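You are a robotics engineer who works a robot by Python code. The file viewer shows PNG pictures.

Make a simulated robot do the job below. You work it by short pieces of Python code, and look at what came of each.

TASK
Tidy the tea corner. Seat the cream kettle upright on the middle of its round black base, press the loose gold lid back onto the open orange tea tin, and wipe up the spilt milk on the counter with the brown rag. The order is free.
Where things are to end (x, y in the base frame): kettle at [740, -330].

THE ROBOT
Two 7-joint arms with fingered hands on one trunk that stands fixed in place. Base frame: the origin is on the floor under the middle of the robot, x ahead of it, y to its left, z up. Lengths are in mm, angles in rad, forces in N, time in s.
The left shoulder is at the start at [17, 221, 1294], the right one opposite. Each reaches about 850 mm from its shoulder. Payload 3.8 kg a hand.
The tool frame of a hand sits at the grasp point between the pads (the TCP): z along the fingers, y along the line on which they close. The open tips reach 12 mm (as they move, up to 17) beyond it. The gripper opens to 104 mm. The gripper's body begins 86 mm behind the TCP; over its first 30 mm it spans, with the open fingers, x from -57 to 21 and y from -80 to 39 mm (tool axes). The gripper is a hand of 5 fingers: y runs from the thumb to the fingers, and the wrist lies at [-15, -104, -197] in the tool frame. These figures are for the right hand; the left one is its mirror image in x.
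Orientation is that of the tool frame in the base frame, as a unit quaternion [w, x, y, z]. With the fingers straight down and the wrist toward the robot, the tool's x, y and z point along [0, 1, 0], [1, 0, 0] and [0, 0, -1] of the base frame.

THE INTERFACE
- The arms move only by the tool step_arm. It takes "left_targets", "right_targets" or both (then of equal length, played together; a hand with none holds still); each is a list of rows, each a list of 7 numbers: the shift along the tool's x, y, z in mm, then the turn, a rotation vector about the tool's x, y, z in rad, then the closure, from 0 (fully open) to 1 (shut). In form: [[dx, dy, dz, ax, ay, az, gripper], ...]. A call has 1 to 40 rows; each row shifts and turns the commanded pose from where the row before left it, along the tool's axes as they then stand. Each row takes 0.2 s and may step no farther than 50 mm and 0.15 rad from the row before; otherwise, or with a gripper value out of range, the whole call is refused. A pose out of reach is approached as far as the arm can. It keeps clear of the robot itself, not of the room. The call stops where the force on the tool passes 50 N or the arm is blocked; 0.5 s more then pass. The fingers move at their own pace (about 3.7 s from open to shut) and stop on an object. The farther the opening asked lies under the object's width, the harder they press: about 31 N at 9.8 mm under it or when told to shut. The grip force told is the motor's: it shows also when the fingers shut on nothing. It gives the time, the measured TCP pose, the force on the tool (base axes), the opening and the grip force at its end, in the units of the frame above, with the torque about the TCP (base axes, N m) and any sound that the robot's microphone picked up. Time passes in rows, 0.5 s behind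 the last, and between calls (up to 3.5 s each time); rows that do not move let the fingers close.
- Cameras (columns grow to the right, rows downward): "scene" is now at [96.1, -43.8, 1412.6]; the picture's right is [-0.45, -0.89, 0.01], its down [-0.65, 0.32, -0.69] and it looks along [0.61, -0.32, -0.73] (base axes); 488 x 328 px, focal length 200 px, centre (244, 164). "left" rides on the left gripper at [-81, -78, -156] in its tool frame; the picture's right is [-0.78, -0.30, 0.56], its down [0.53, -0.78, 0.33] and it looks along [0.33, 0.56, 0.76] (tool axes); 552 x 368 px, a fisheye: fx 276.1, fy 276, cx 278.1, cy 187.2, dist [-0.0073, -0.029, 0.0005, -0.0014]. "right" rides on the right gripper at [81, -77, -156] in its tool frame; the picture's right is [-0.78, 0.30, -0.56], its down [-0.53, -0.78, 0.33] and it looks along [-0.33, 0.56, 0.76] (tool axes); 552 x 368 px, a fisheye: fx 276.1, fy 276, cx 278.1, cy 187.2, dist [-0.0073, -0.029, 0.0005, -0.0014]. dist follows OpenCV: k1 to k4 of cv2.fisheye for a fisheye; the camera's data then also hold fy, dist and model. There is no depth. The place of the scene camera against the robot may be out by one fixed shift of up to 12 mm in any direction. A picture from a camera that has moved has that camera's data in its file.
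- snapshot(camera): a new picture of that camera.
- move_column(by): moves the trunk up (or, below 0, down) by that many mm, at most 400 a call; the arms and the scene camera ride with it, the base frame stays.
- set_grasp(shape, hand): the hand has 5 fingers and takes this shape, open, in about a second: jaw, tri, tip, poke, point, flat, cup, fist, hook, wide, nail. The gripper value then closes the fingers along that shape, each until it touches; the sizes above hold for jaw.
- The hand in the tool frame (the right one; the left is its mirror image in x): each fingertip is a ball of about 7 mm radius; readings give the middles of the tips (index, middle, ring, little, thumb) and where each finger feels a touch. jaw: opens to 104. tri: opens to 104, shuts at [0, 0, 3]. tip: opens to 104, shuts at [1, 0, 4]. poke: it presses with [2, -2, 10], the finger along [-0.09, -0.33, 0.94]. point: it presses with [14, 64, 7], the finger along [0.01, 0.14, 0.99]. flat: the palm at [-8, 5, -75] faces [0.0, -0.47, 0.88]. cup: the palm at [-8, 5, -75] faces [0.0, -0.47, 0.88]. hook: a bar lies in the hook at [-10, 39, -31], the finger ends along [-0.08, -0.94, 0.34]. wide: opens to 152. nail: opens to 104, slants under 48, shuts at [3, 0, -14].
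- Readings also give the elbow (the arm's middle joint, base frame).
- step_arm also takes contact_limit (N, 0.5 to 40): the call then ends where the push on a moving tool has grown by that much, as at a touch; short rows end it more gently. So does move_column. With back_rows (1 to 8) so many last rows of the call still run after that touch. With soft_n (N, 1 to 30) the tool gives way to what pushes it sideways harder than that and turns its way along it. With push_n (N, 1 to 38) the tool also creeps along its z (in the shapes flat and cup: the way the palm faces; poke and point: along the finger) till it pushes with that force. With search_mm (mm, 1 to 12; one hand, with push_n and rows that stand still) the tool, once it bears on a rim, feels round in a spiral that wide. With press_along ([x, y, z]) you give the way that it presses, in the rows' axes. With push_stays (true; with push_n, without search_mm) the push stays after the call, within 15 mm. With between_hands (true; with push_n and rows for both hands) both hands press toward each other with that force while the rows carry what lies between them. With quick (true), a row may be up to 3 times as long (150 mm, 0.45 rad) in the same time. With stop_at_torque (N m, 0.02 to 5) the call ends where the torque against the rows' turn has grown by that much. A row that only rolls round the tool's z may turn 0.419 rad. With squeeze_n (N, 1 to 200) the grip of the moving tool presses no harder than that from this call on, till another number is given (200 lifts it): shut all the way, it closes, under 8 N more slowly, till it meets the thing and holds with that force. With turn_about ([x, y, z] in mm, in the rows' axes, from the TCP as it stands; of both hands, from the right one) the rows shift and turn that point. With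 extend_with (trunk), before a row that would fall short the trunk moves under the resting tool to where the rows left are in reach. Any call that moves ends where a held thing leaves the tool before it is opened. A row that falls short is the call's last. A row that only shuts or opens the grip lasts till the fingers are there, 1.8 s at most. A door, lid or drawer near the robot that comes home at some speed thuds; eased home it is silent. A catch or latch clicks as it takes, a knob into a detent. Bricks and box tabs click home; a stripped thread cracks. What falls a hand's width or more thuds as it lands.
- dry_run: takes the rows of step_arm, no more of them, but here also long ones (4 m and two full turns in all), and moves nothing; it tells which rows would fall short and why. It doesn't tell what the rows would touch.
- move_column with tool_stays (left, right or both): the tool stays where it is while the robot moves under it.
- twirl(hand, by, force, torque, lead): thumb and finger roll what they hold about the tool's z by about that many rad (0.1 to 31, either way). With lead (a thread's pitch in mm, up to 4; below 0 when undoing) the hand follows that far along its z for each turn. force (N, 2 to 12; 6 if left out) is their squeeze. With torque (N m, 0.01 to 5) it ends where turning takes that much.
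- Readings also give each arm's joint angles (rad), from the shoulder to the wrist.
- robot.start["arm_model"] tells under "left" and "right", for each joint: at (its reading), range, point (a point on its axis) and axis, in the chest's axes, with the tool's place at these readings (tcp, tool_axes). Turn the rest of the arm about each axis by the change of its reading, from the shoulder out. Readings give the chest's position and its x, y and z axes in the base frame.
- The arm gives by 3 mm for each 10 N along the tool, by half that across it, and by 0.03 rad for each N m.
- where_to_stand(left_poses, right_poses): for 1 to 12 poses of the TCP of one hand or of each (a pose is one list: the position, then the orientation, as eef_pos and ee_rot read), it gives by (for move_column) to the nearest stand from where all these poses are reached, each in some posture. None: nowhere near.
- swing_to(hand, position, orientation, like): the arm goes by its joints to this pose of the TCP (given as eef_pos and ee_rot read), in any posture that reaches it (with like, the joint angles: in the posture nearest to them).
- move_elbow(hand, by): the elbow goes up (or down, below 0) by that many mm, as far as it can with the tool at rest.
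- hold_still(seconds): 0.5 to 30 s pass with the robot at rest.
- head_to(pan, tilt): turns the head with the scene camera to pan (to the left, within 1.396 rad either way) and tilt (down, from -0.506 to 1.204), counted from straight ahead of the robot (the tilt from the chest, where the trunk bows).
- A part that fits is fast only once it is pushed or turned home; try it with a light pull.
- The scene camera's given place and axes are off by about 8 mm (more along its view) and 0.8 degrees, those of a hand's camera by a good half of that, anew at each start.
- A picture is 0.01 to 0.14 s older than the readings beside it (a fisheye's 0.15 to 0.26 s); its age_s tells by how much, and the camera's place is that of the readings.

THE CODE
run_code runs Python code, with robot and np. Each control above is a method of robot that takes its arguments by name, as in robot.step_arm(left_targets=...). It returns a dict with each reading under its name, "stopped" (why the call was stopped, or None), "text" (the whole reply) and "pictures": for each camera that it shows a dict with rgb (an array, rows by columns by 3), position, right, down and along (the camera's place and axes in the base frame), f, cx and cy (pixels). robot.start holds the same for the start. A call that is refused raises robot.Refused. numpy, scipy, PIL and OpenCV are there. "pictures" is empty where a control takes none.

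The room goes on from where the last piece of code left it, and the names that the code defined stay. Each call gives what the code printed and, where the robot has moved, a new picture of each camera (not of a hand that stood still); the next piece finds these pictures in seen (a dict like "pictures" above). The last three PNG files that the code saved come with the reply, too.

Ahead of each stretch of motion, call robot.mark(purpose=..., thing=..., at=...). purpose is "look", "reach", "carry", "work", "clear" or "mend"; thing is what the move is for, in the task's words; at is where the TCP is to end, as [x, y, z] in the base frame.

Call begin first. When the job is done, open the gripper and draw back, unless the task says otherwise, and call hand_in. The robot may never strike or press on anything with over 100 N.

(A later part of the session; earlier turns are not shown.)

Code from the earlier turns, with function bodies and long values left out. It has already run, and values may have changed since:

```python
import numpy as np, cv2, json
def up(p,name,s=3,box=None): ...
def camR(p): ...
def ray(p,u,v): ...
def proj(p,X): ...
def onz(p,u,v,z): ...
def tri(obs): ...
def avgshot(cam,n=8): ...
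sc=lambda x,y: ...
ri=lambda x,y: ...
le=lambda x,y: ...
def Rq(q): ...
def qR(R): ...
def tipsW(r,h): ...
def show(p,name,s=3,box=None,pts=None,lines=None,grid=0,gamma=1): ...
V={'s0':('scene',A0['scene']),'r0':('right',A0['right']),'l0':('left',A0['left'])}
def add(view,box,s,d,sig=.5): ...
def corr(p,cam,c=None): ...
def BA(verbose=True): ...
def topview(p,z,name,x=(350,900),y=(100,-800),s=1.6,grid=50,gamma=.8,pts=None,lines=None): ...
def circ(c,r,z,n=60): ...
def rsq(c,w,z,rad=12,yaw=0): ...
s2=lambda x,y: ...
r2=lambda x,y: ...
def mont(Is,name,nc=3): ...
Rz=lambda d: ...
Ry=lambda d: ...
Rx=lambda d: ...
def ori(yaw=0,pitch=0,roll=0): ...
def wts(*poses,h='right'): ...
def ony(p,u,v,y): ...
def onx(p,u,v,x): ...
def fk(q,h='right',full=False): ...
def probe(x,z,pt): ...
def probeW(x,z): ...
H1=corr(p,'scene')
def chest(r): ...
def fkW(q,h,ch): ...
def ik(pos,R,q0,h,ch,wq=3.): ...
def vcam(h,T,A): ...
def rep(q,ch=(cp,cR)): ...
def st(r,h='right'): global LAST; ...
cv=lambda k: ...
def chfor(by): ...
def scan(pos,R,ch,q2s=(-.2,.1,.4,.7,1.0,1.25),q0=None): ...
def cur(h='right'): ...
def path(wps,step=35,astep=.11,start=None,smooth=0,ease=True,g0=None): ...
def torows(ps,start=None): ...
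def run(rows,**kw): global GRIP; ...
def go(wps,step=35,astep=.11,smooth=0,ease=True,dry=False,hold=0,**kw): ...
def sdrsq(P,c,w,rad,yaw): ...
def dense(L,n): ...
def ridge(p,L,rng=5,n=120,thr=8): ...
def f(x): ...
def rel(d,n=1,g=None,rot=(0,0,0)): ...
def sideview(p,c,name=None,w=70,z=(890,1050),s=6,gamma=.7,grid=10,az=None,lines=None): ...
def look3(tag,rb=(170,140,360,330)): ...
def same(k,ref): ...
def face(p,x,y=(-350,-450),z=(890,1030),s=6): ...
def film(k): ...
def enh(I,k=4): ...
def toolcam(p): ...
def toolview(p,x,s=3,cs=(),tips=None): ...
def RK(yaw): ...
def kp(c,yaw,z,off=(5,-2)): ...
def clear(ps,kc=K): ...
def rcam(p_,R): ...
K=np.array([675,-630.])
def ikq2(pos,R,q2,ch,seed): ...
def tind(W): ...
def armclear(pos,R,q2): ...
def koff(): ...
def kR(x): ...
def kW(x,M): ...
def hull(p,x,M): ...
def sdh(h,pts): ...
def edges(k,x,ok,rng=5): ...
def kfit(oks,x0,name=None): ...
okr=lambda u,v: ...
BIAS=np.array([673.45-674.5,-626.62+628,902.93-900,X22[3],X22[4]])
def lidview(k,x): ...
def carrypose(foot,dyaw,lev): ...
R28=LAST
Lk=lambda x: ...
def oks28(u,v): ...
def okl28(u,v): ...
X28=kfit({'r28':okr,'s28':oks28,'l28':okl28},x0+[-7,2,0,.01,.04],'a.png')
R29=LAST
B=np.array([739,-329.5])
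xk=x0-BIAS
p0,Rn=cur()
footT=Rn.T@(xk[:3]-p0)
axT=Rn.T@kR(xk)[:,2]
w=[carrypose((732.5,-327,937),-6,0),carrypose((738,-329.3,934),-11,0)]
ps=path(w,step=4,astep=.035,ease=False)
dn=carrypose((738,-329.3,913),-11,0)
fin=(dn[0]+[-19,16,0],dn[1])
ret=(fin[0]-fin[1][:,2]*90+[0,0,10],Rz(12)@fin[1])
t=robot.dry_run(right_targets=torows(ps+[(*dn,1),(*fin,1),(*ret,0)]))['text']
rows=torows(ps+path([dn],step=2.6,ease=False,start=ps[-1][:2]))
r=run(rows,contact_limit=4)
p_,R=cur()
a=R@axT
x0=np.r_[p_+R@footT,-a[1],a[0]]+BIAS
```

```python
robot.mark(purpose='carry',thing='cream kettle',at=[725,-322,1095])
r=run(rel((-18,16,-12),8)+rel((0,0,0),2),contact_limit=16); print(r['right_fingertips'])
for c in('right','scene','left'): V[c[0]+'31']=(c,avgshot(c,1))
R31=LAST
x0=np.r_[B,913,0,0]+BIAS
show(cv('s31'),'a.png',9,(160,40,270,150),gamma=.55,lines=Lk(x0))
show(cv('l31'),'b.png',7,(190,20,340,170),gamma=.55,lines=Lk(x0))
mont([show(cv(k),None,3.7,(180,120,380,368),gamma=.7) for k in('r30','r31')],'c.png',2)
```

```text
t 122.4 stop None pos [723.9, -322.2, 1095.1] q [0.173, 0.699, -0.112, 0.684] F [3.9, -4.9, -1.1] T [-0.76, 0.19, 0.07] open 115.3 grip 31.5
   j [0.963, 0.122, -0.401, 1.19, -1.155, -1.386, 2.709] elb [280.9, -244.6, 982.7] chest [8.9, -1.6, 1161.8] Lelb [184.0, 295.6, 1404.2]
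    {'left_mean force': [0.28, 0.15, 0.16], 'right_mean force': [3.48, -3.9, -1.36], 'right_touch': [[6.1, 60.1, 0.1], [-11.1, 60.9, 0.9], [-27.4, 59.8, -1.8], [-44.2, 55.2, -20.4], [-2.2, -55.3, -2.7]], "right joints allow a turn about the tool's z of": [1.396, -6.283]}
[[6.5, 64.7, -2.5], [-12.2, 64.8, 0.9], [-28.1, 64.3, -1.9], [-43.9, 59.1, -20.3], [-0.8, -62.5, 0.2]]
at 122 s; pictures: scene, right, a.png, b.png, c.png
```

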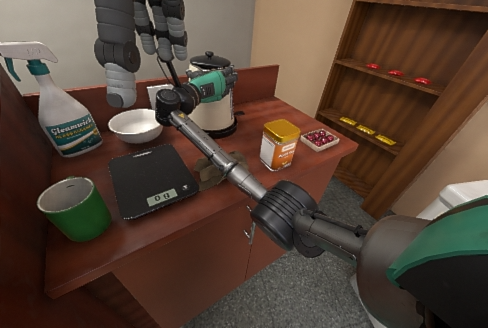

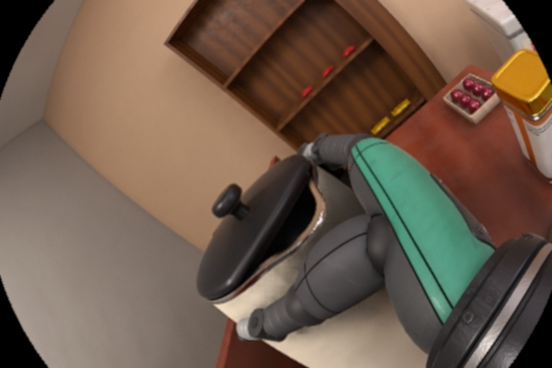

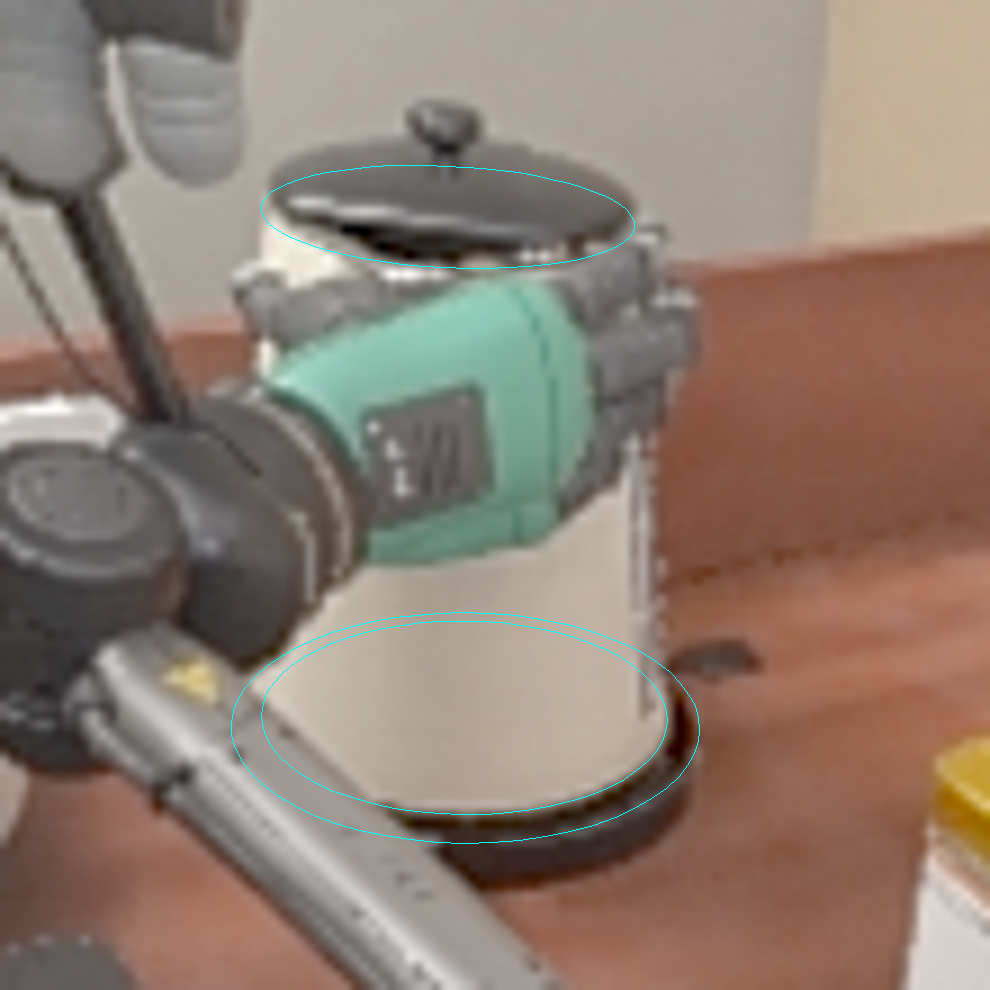

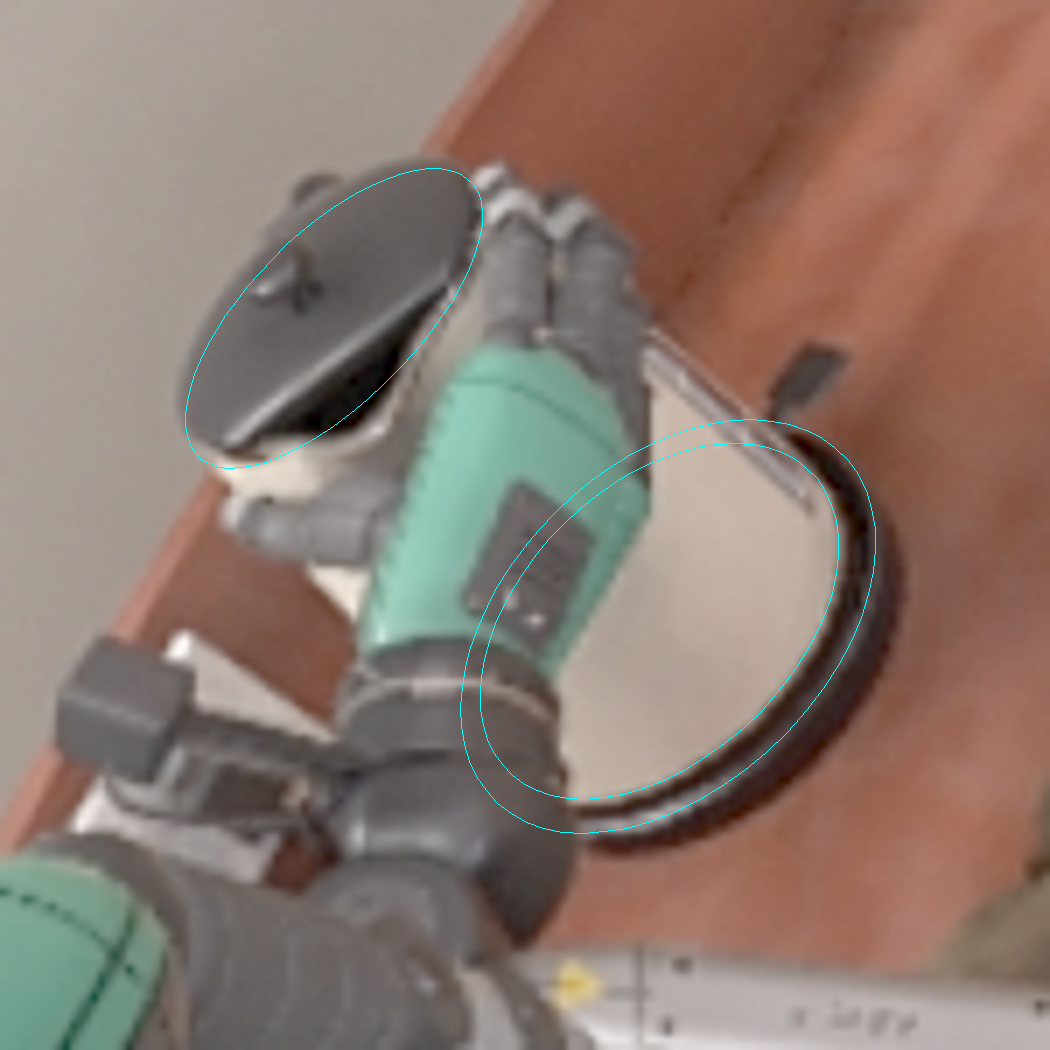

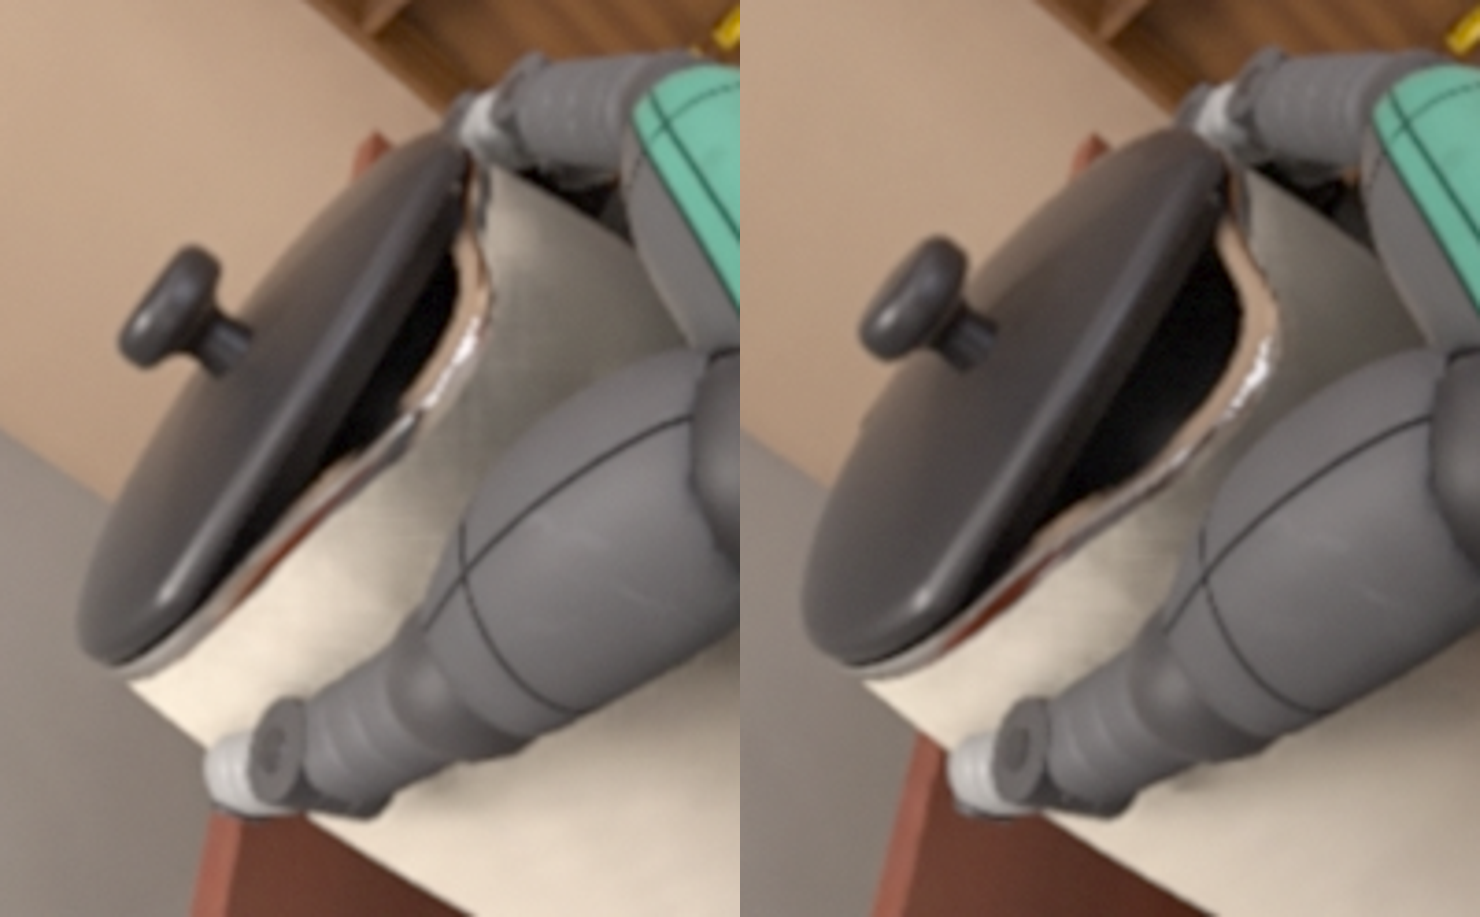

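```python
robot.mark(purpose='clear',thing='cream kettle',at=[590,-300,1120])
r=run(rel((1.2,-1.8,-.5),1)+[[0,0,0,0,0,0,0.]]*3); print(r['right_fingertips'])
p0,Rn=cur()
w=[(p0-Rn[:,2]*45+[0,0,3],Rz(2)@Rn,0),((590,-300,1120),Rz(20)@Rn,0)]
ps=path(w,step=24,smooth=10); print(clear([(p0,Rn)]+ps,kc=B).round()); print([armclear(p_,R,.25) for p_,R,g in ps]); go(w,step=24,smooth=10,dry=True)
V['r32']=('right',avgshot('right',1)); show(cv('r32'),'a.png',3.5,(150,90,420,368),gamma=.7)
```

```text
t 125.3 stop None pos [726.6, -322.2, 1091.1] q [0.166, 0.701, -0.117, 0.684] F [-0.3, 0.6, 0.3] T [-0.02, 0.02, 0.02] open 151.7 grip 0.1
   j [0.967, 0.117, -0.394, 1.175, -1.148, -1.381, 2.726] elb [282.3, -246.1, 983.8] chest [7.3, -0.8, 1163.1] Lelb [184.0, 295.6, 1404.2]
    {'left_mean force': [0.32, 0.03, -0.14], 'right_mean force': [-0.15, 0.09, -0.03], "right joints allow a turn about the tool's z of": [1.396, -6.283]}
[[5.7, 82.3, -14.5], [-10.5, 83.4, -12.7], [-26.9, 83.7, -16.8], [-45.8, 78.1, -38.8], [-0.7, -84.1, -15.2]]
[[ 128.   10.  166.  585. -150. 1070.]
 [ 119.   18.  155.  573. -146. 1071.]
 [ 105.   29.  137.  549. -140. 1073.]
 [  90.   44.  117.  521. -143. 1077.]
 [  75.   60.   96.  488. -153. 1083.]
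 [  65.   76.   79.  456. -164. 1088.]
 [  59.   92.   62.  425. -175. 1094.]
 [  59.  101.   54.  407. -183. 1098.]
 [  59.  105.   51.  398. -186. 1099.]]
[(143, np.float64(2.8), 0), (152, np.float64(2.7), 0), (160, np.float64(2.6), 0), (167, np.float64(2.5), 0), (174, np.float64(2.4), 0), (180, np.float64(2.4), 0), (183, np.float64(2.3), 0), (185, np.float64(2.3), 0)]
8 every row is in reach
right fingertips at the last pose, as now bent (base frame): [[571.0, -382.0, 1132.0], [572.0, -383.0, 1115.0], [568.0, -385.0, 1098.0], [547.0, -379.0, 1080.0], [580.0, -217.0, 1114.0]]
at 125 s; pictures: scene, right, a.png
```

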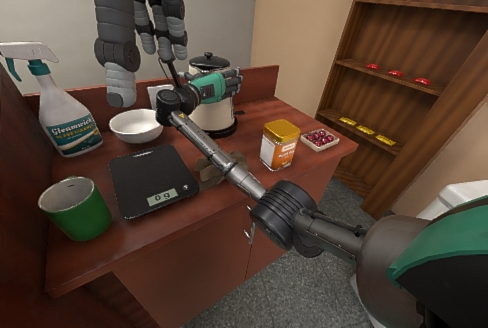

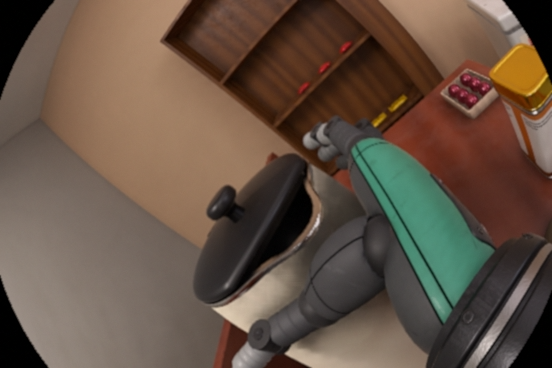

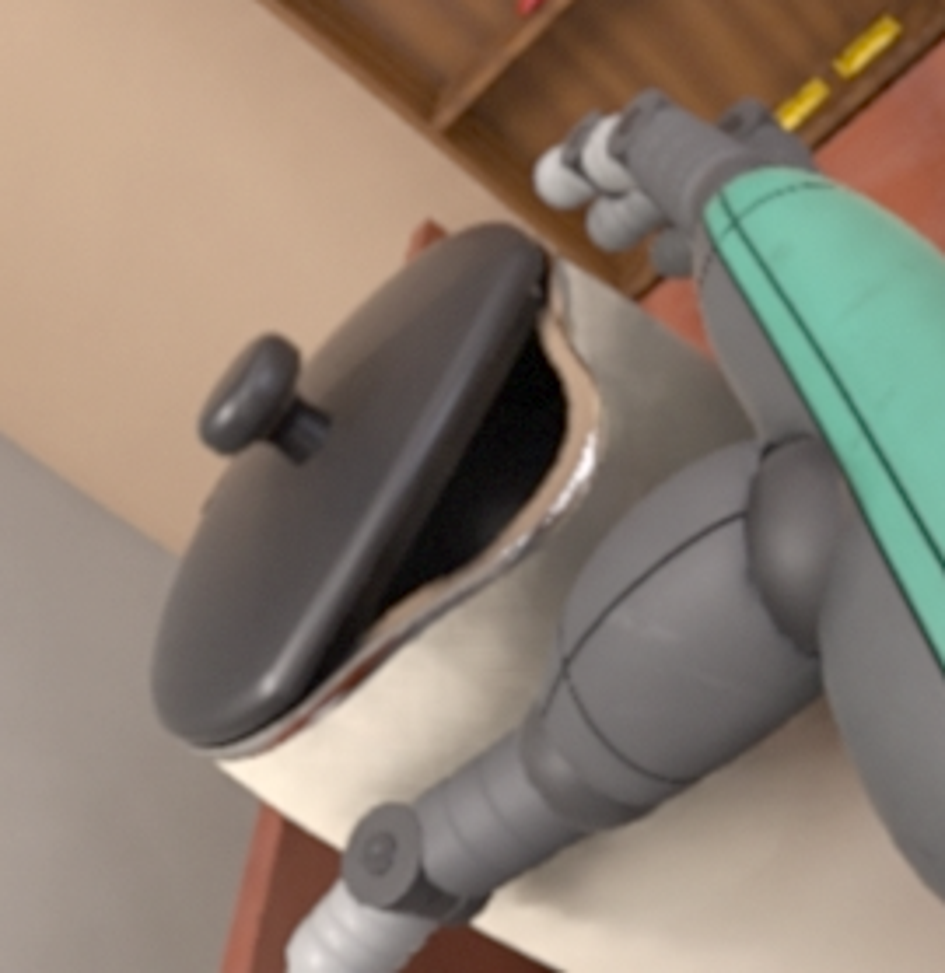

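```python
w=[(p0-Rn[:,2]*45+[0,0,3],Rz(2)@Rn,0),((620,-305,1112),Rz(14)@Rn,0),((545,-410,1140),Rz(24)@Rn,0)]
ps=path(w,step=28,smooth=12); cl=clear(ps,kc=B); ac=[armclear(p_,R,.25)[0] for p_,R,g in ps]; print(cl[:,:3].round().T,ac)
t=robot.dry_run(right_targets=torows(ps))['text']; assert t.startswith('every') and cl[:,:3].min()>12 and min(ac)>50
robot.mark(purpose='clear',thing='cream kettle',at=[545,-410,1140])
r=run(torows(ps))
for c in('right','scene','left'): V[c[0]+'33']=(c,avgshot(c,3))
X33=kfit({'s33':lambda u,v:v>68 and not(u>228 and 108<v<118),'l33':lambda u,v:u>245 and v>62 and not(u>290 and v<85)},np.r_[B,915,.001,.001]); 
Lf=[circ(B,78.5,925),circ(B,60.3,1105),circ(B,91,922)]
show(cv('s33'),'a.png',4.5,(30,30,370,250),gamma=.7)
show(cv('l33'),'b.png',5.5,(190,0,460,210),gamma=.6)
mont([topview(cv(k),924,None,x=(620,850),y=(-215,-445),s=3,grid=20,gamma=.5,lines=[circ((740,-330),79,0),circ((740,-330),90,0)]) for k in('l33','s33')],'c.png',2)
```

```text
[[118. 101.  83.  67.  56.  51.  55.  59.  62.  65.  67.]
 [ 19.  33.  51.  71.  89.  95. 102. 113. 127. 137. 142.]
 [154. 132. 108.  87.  74.  77.  85. 101. 120. 134. 141.]] [144, 154, 163, 170, 172, 165, 156, 150, 147, 148, 149]
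t 127.9 stop None pos [543.8, -409.5, 1139.7] q [0.021, 0.712, 0.028, 0.702] F [-0.8, -0.9, -1.1] T [-0.03, 0.0, 0.02] open 151.7 grip 0.0
   j [0.199, 0.635, 0.12, 2.288, -0.405, -1.157, 2.335] elb [91.4, -397.1, 927.4] chest [7.2, -0.9, 1163.0] Lelb [184.0, 295.6, 1404.2]
    {"right joints allow a turn about the tool's z of": [1.92, -2.618]}
foot [ 735.8  -326.4   914.52] axis [ 4.4 -1.9 99.9] tilt 2.7 top [ 744.17 -329.93 1104.3 ] res 0.15
at 128 s; pictures: scene, right, a.png, b.png, c.png
```

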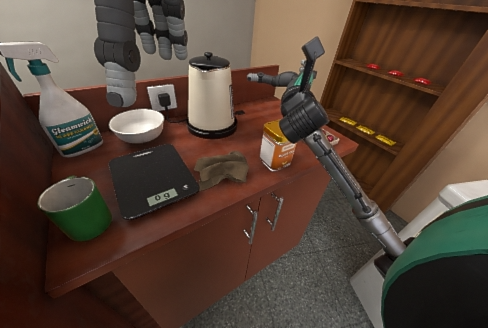

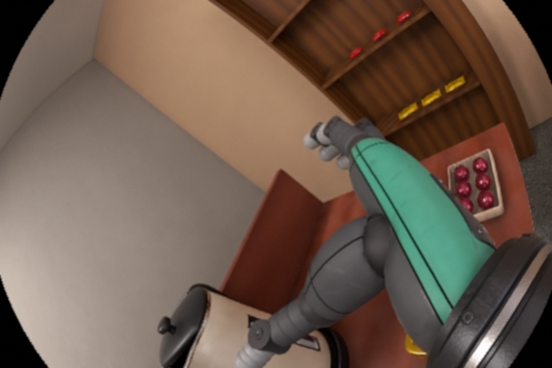

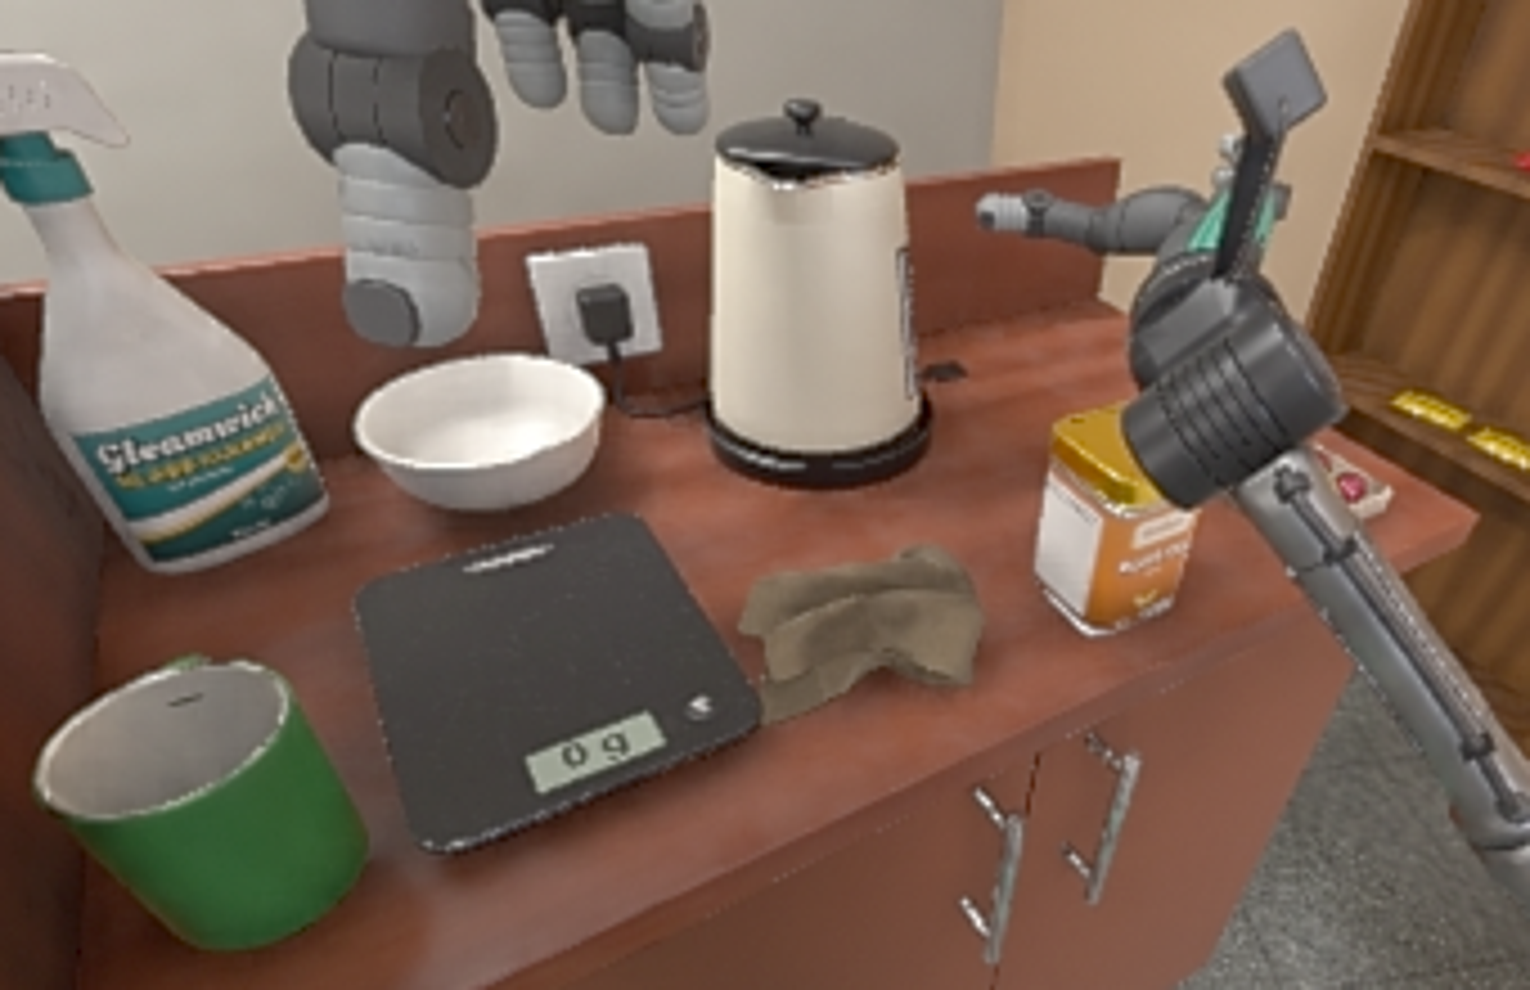

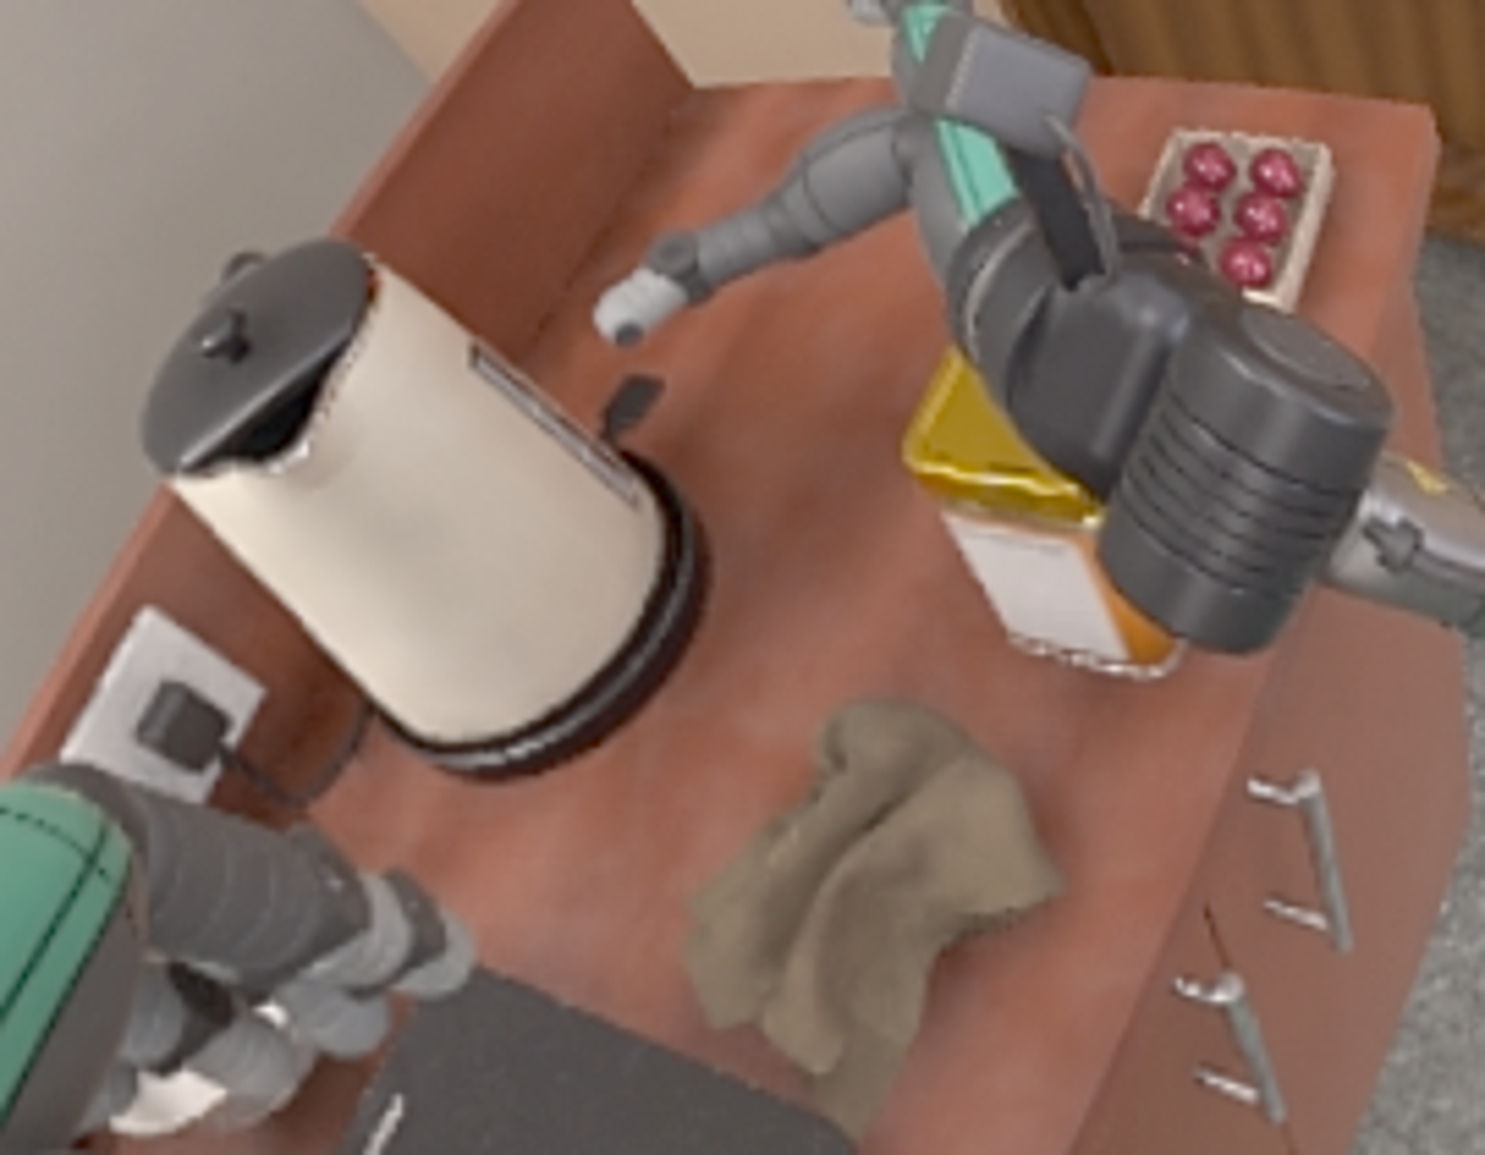

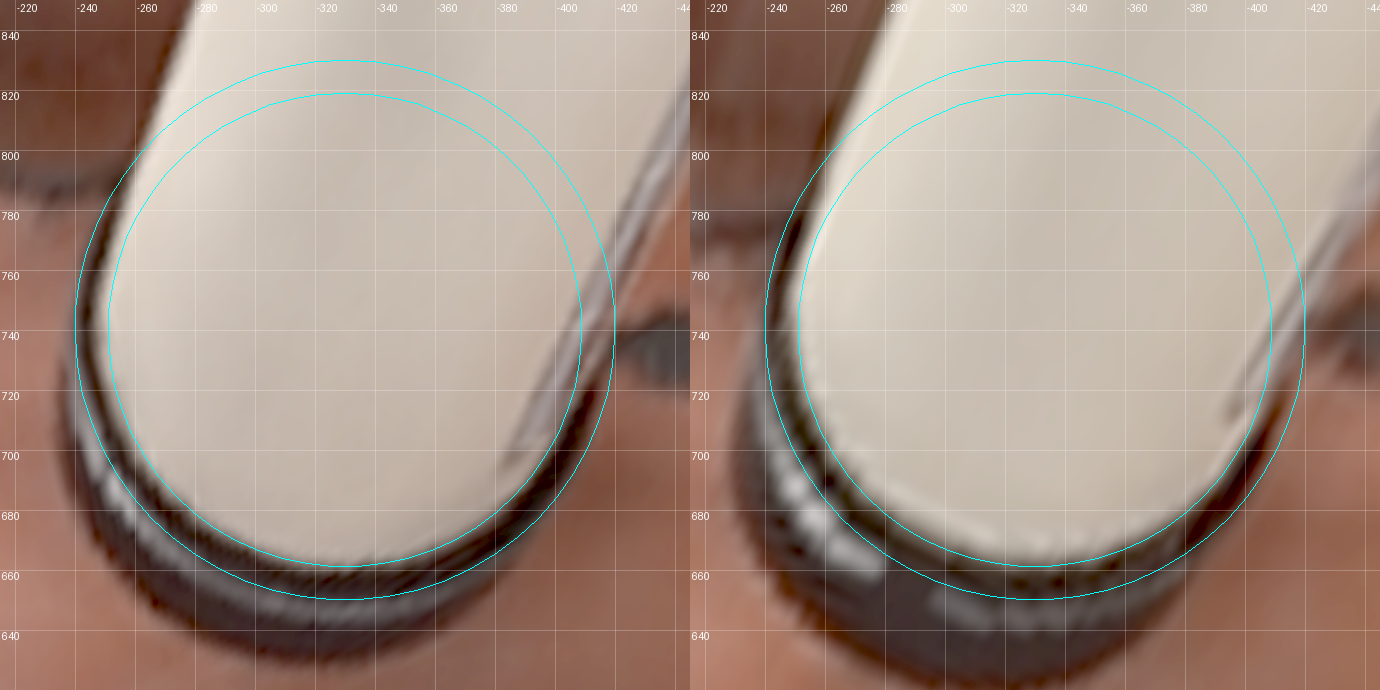

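```python
oks=lambda u,v:v>68 and not(u>228 and 108<v<118); okl=lambda u,v:(u>225 and v>90) or (u>262 and v>50 and not(u>290 and v<85))
print('with r32'); Xa=kfit({'r32':okr,'s33':oks,'l33':okl},X33,'a.png')
mont([sideview(cv(k),B,w=130,z=(840,1170),s=1.9,grid=20,gamma=.6) for k in('r33','s33','l33')]+[sideview(cv(k),K,w=130,z=(827,1157),s=1.9,grid=20,gamma=.6) for k in('r2','s21','l1')],'b.png',3)
print(cv('r33')['position'])
show(cv('r33'),'c.png',6,(145,270,365,368),gamma=.5,lines=[circ(B,78.5,923),circ(B,60.3,1103),circ(B,91,922)])
```

```text
with r32
foot [ 736.21 -326.57  916.65] axis [  0.9  -0.9 100. ] tilt 0.7 top [ 737.86 -328.23 1106.64] res 0.19
[ 389.74 -331.2  1215.14]
at 128 s; pictures: a.png, b.png, c.png
```

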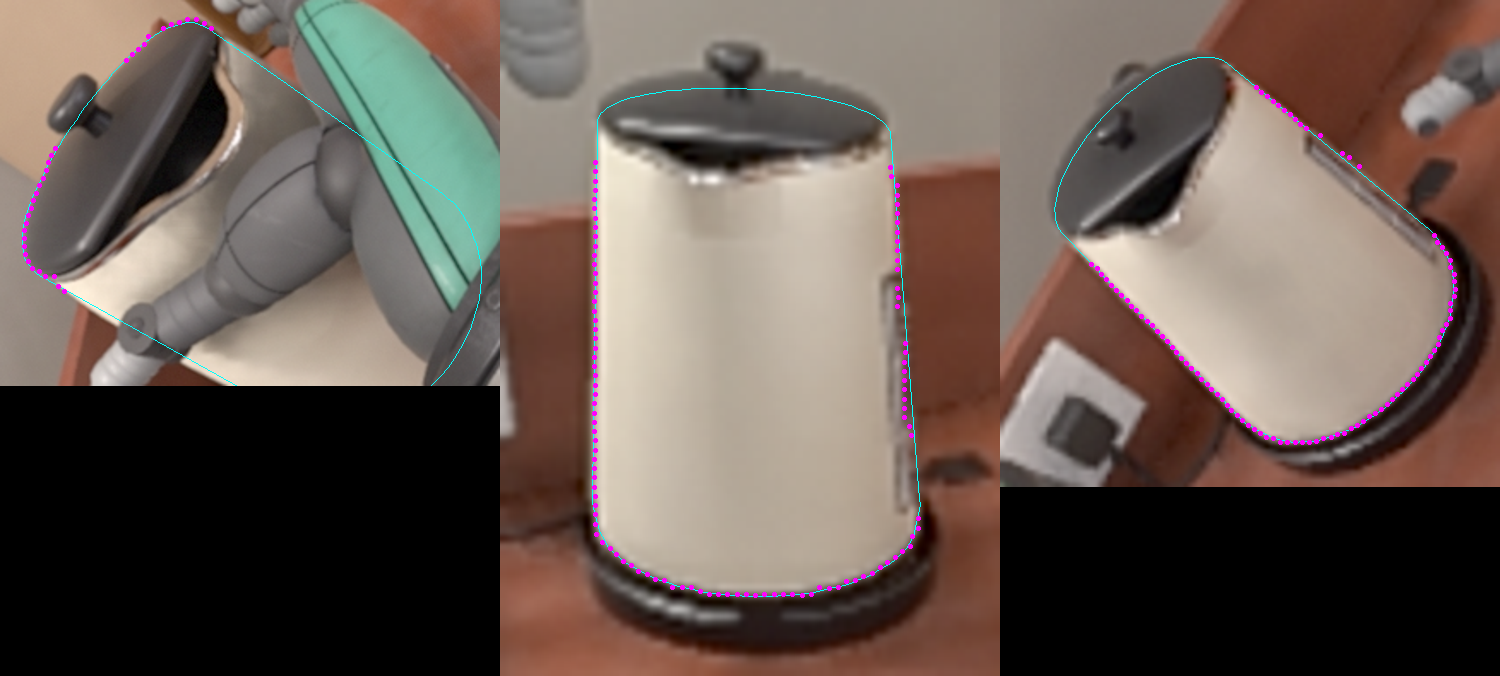

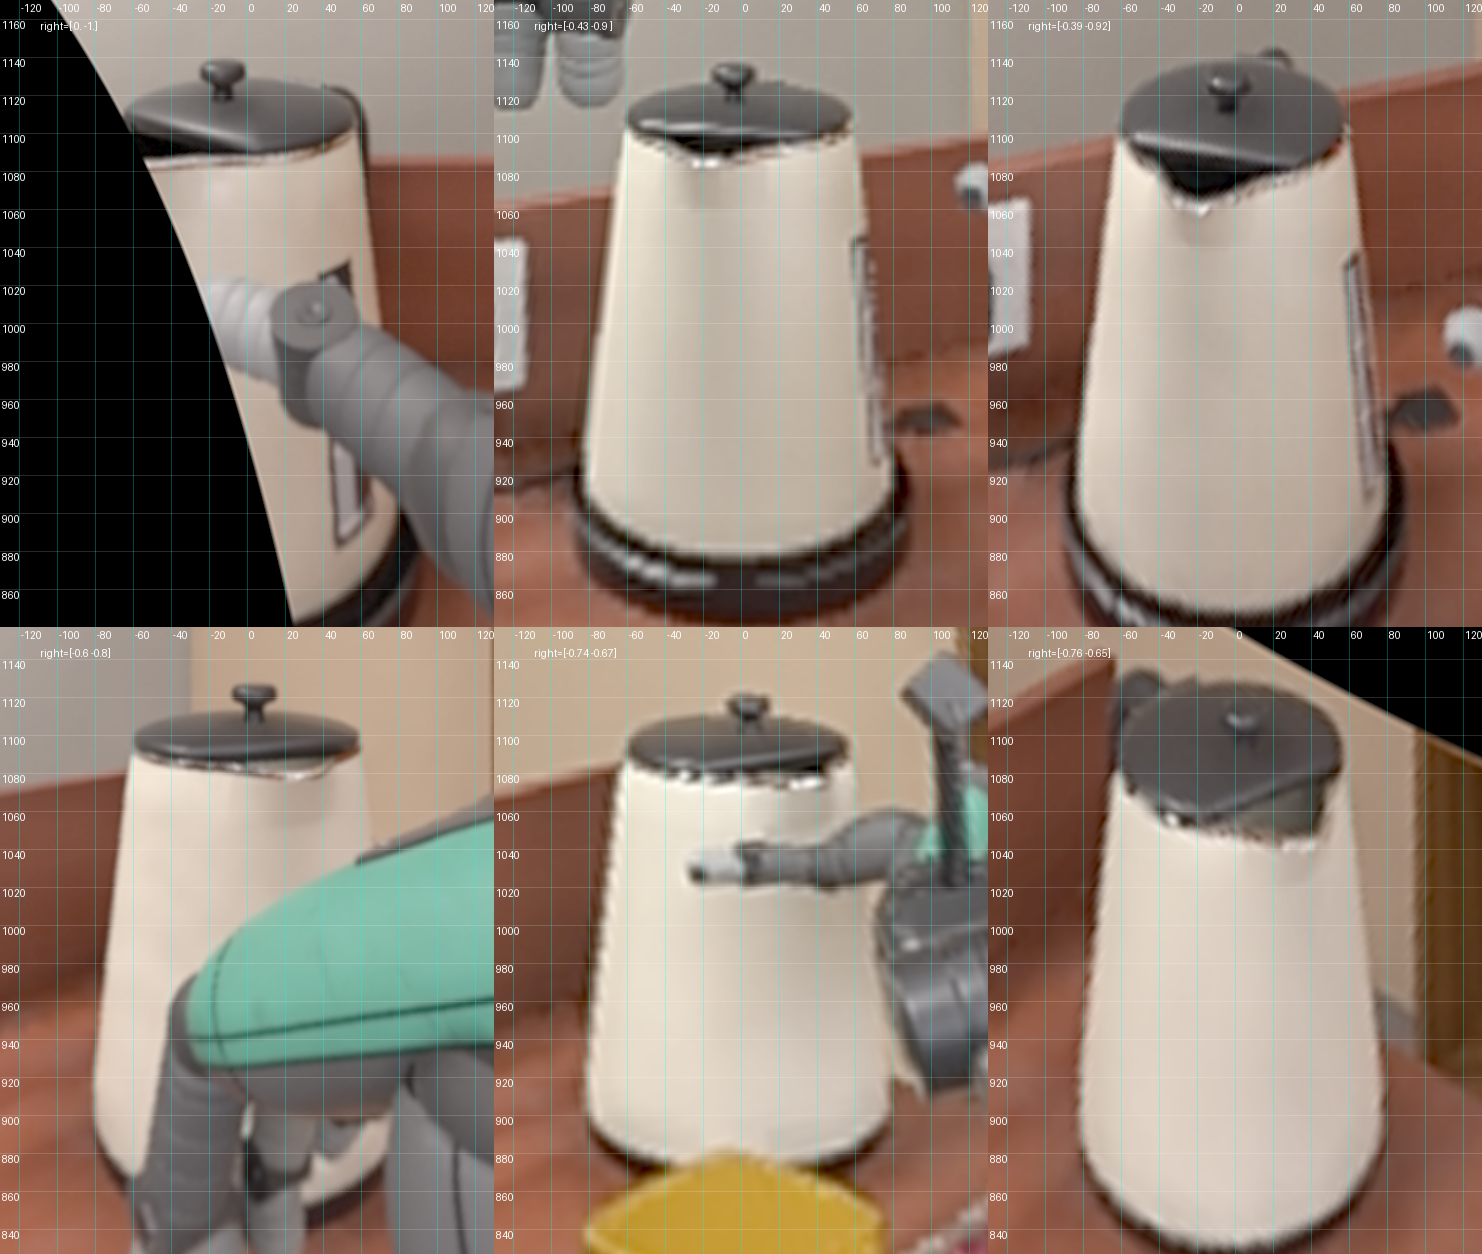

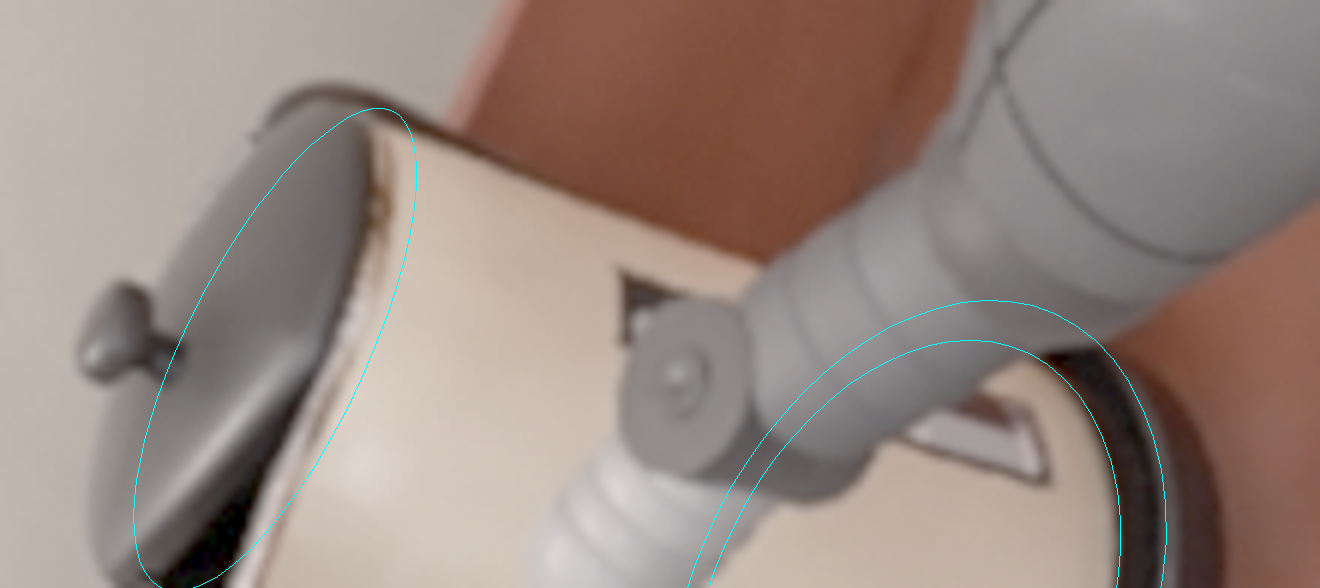

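```python
mont([show(cv(k),None,2.6,(190,0,470,290),gamma=.7) for k in('l2','l33')],'b.png',2)
robot.mark(purpose='look',thing='tall cabinet that the left forearm touched',at=[545,-410,1140])
r=robot.head_to(pan=0.95,tilt=0.0); st(r)
p=corr(avgshot('scene',2),'scene')
mont([sideview(q,(315,330),az=0,w=220,z=(1050,1520),s=1.6,grid=50) for q in (H1,p)],'a.png',2)
```

```text
t 129.9 stop None pos [543.8, -409.4, 1139.5] q [0.021, 0.712, 0.028, 0.702] F [0.3, -1.1, 0.3] T [-0.01, -0.01, -0.02] open 151.7 grip 0.0
   j [0.201, 0.635, 0.119, 2.286, -0.407, -1.157, 2.335] elb [91.4, -397.1, 927.4] chest [7.2, -0.9, 1163.0] Lelb [184.0, 295.6, 1404.2]
at 130 s; pictures: scene, b.png, a.png
```

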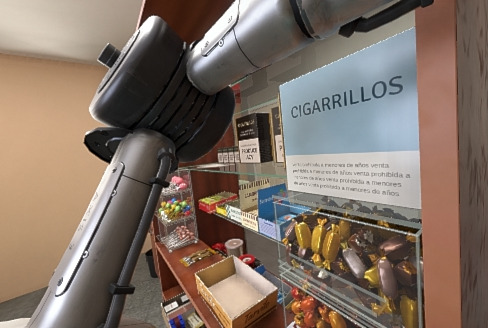

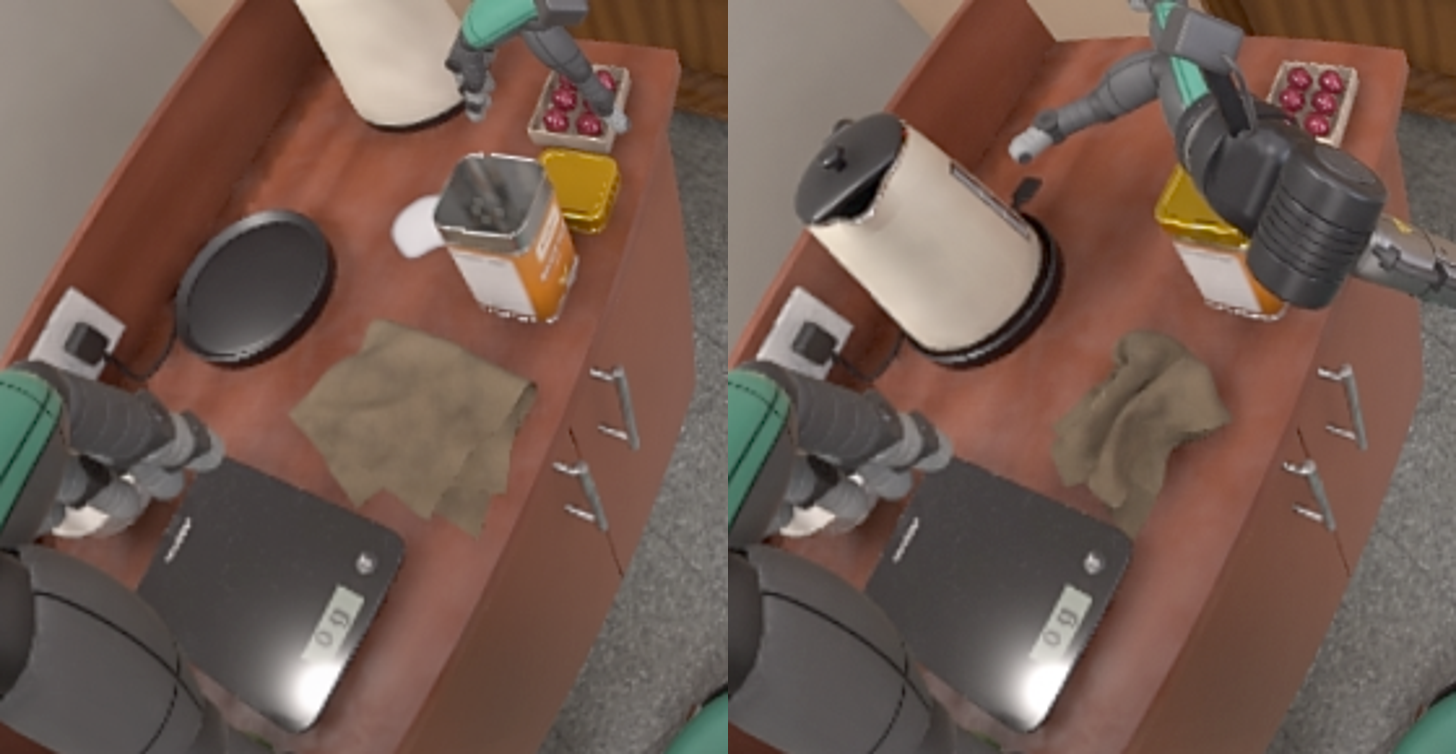

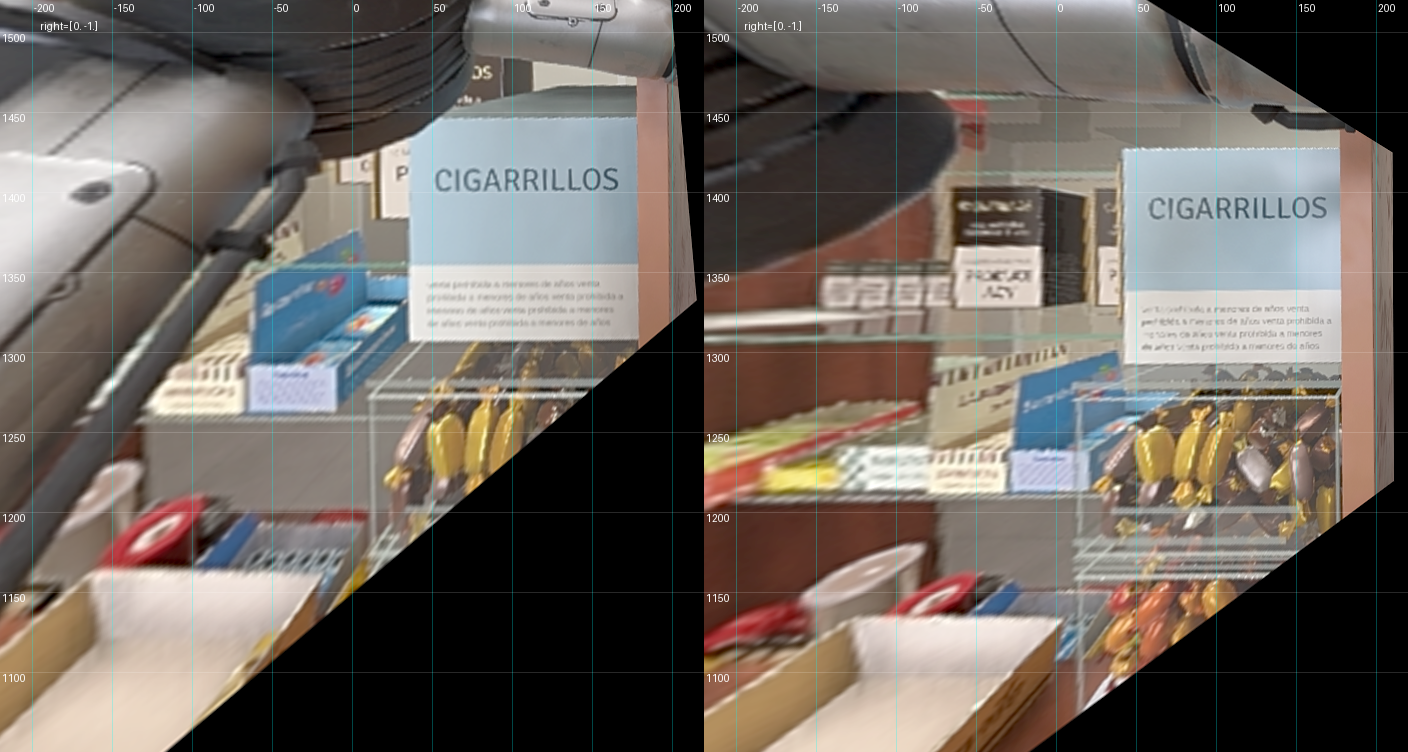

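Request:
hand_in()

```text
Handed in.
```

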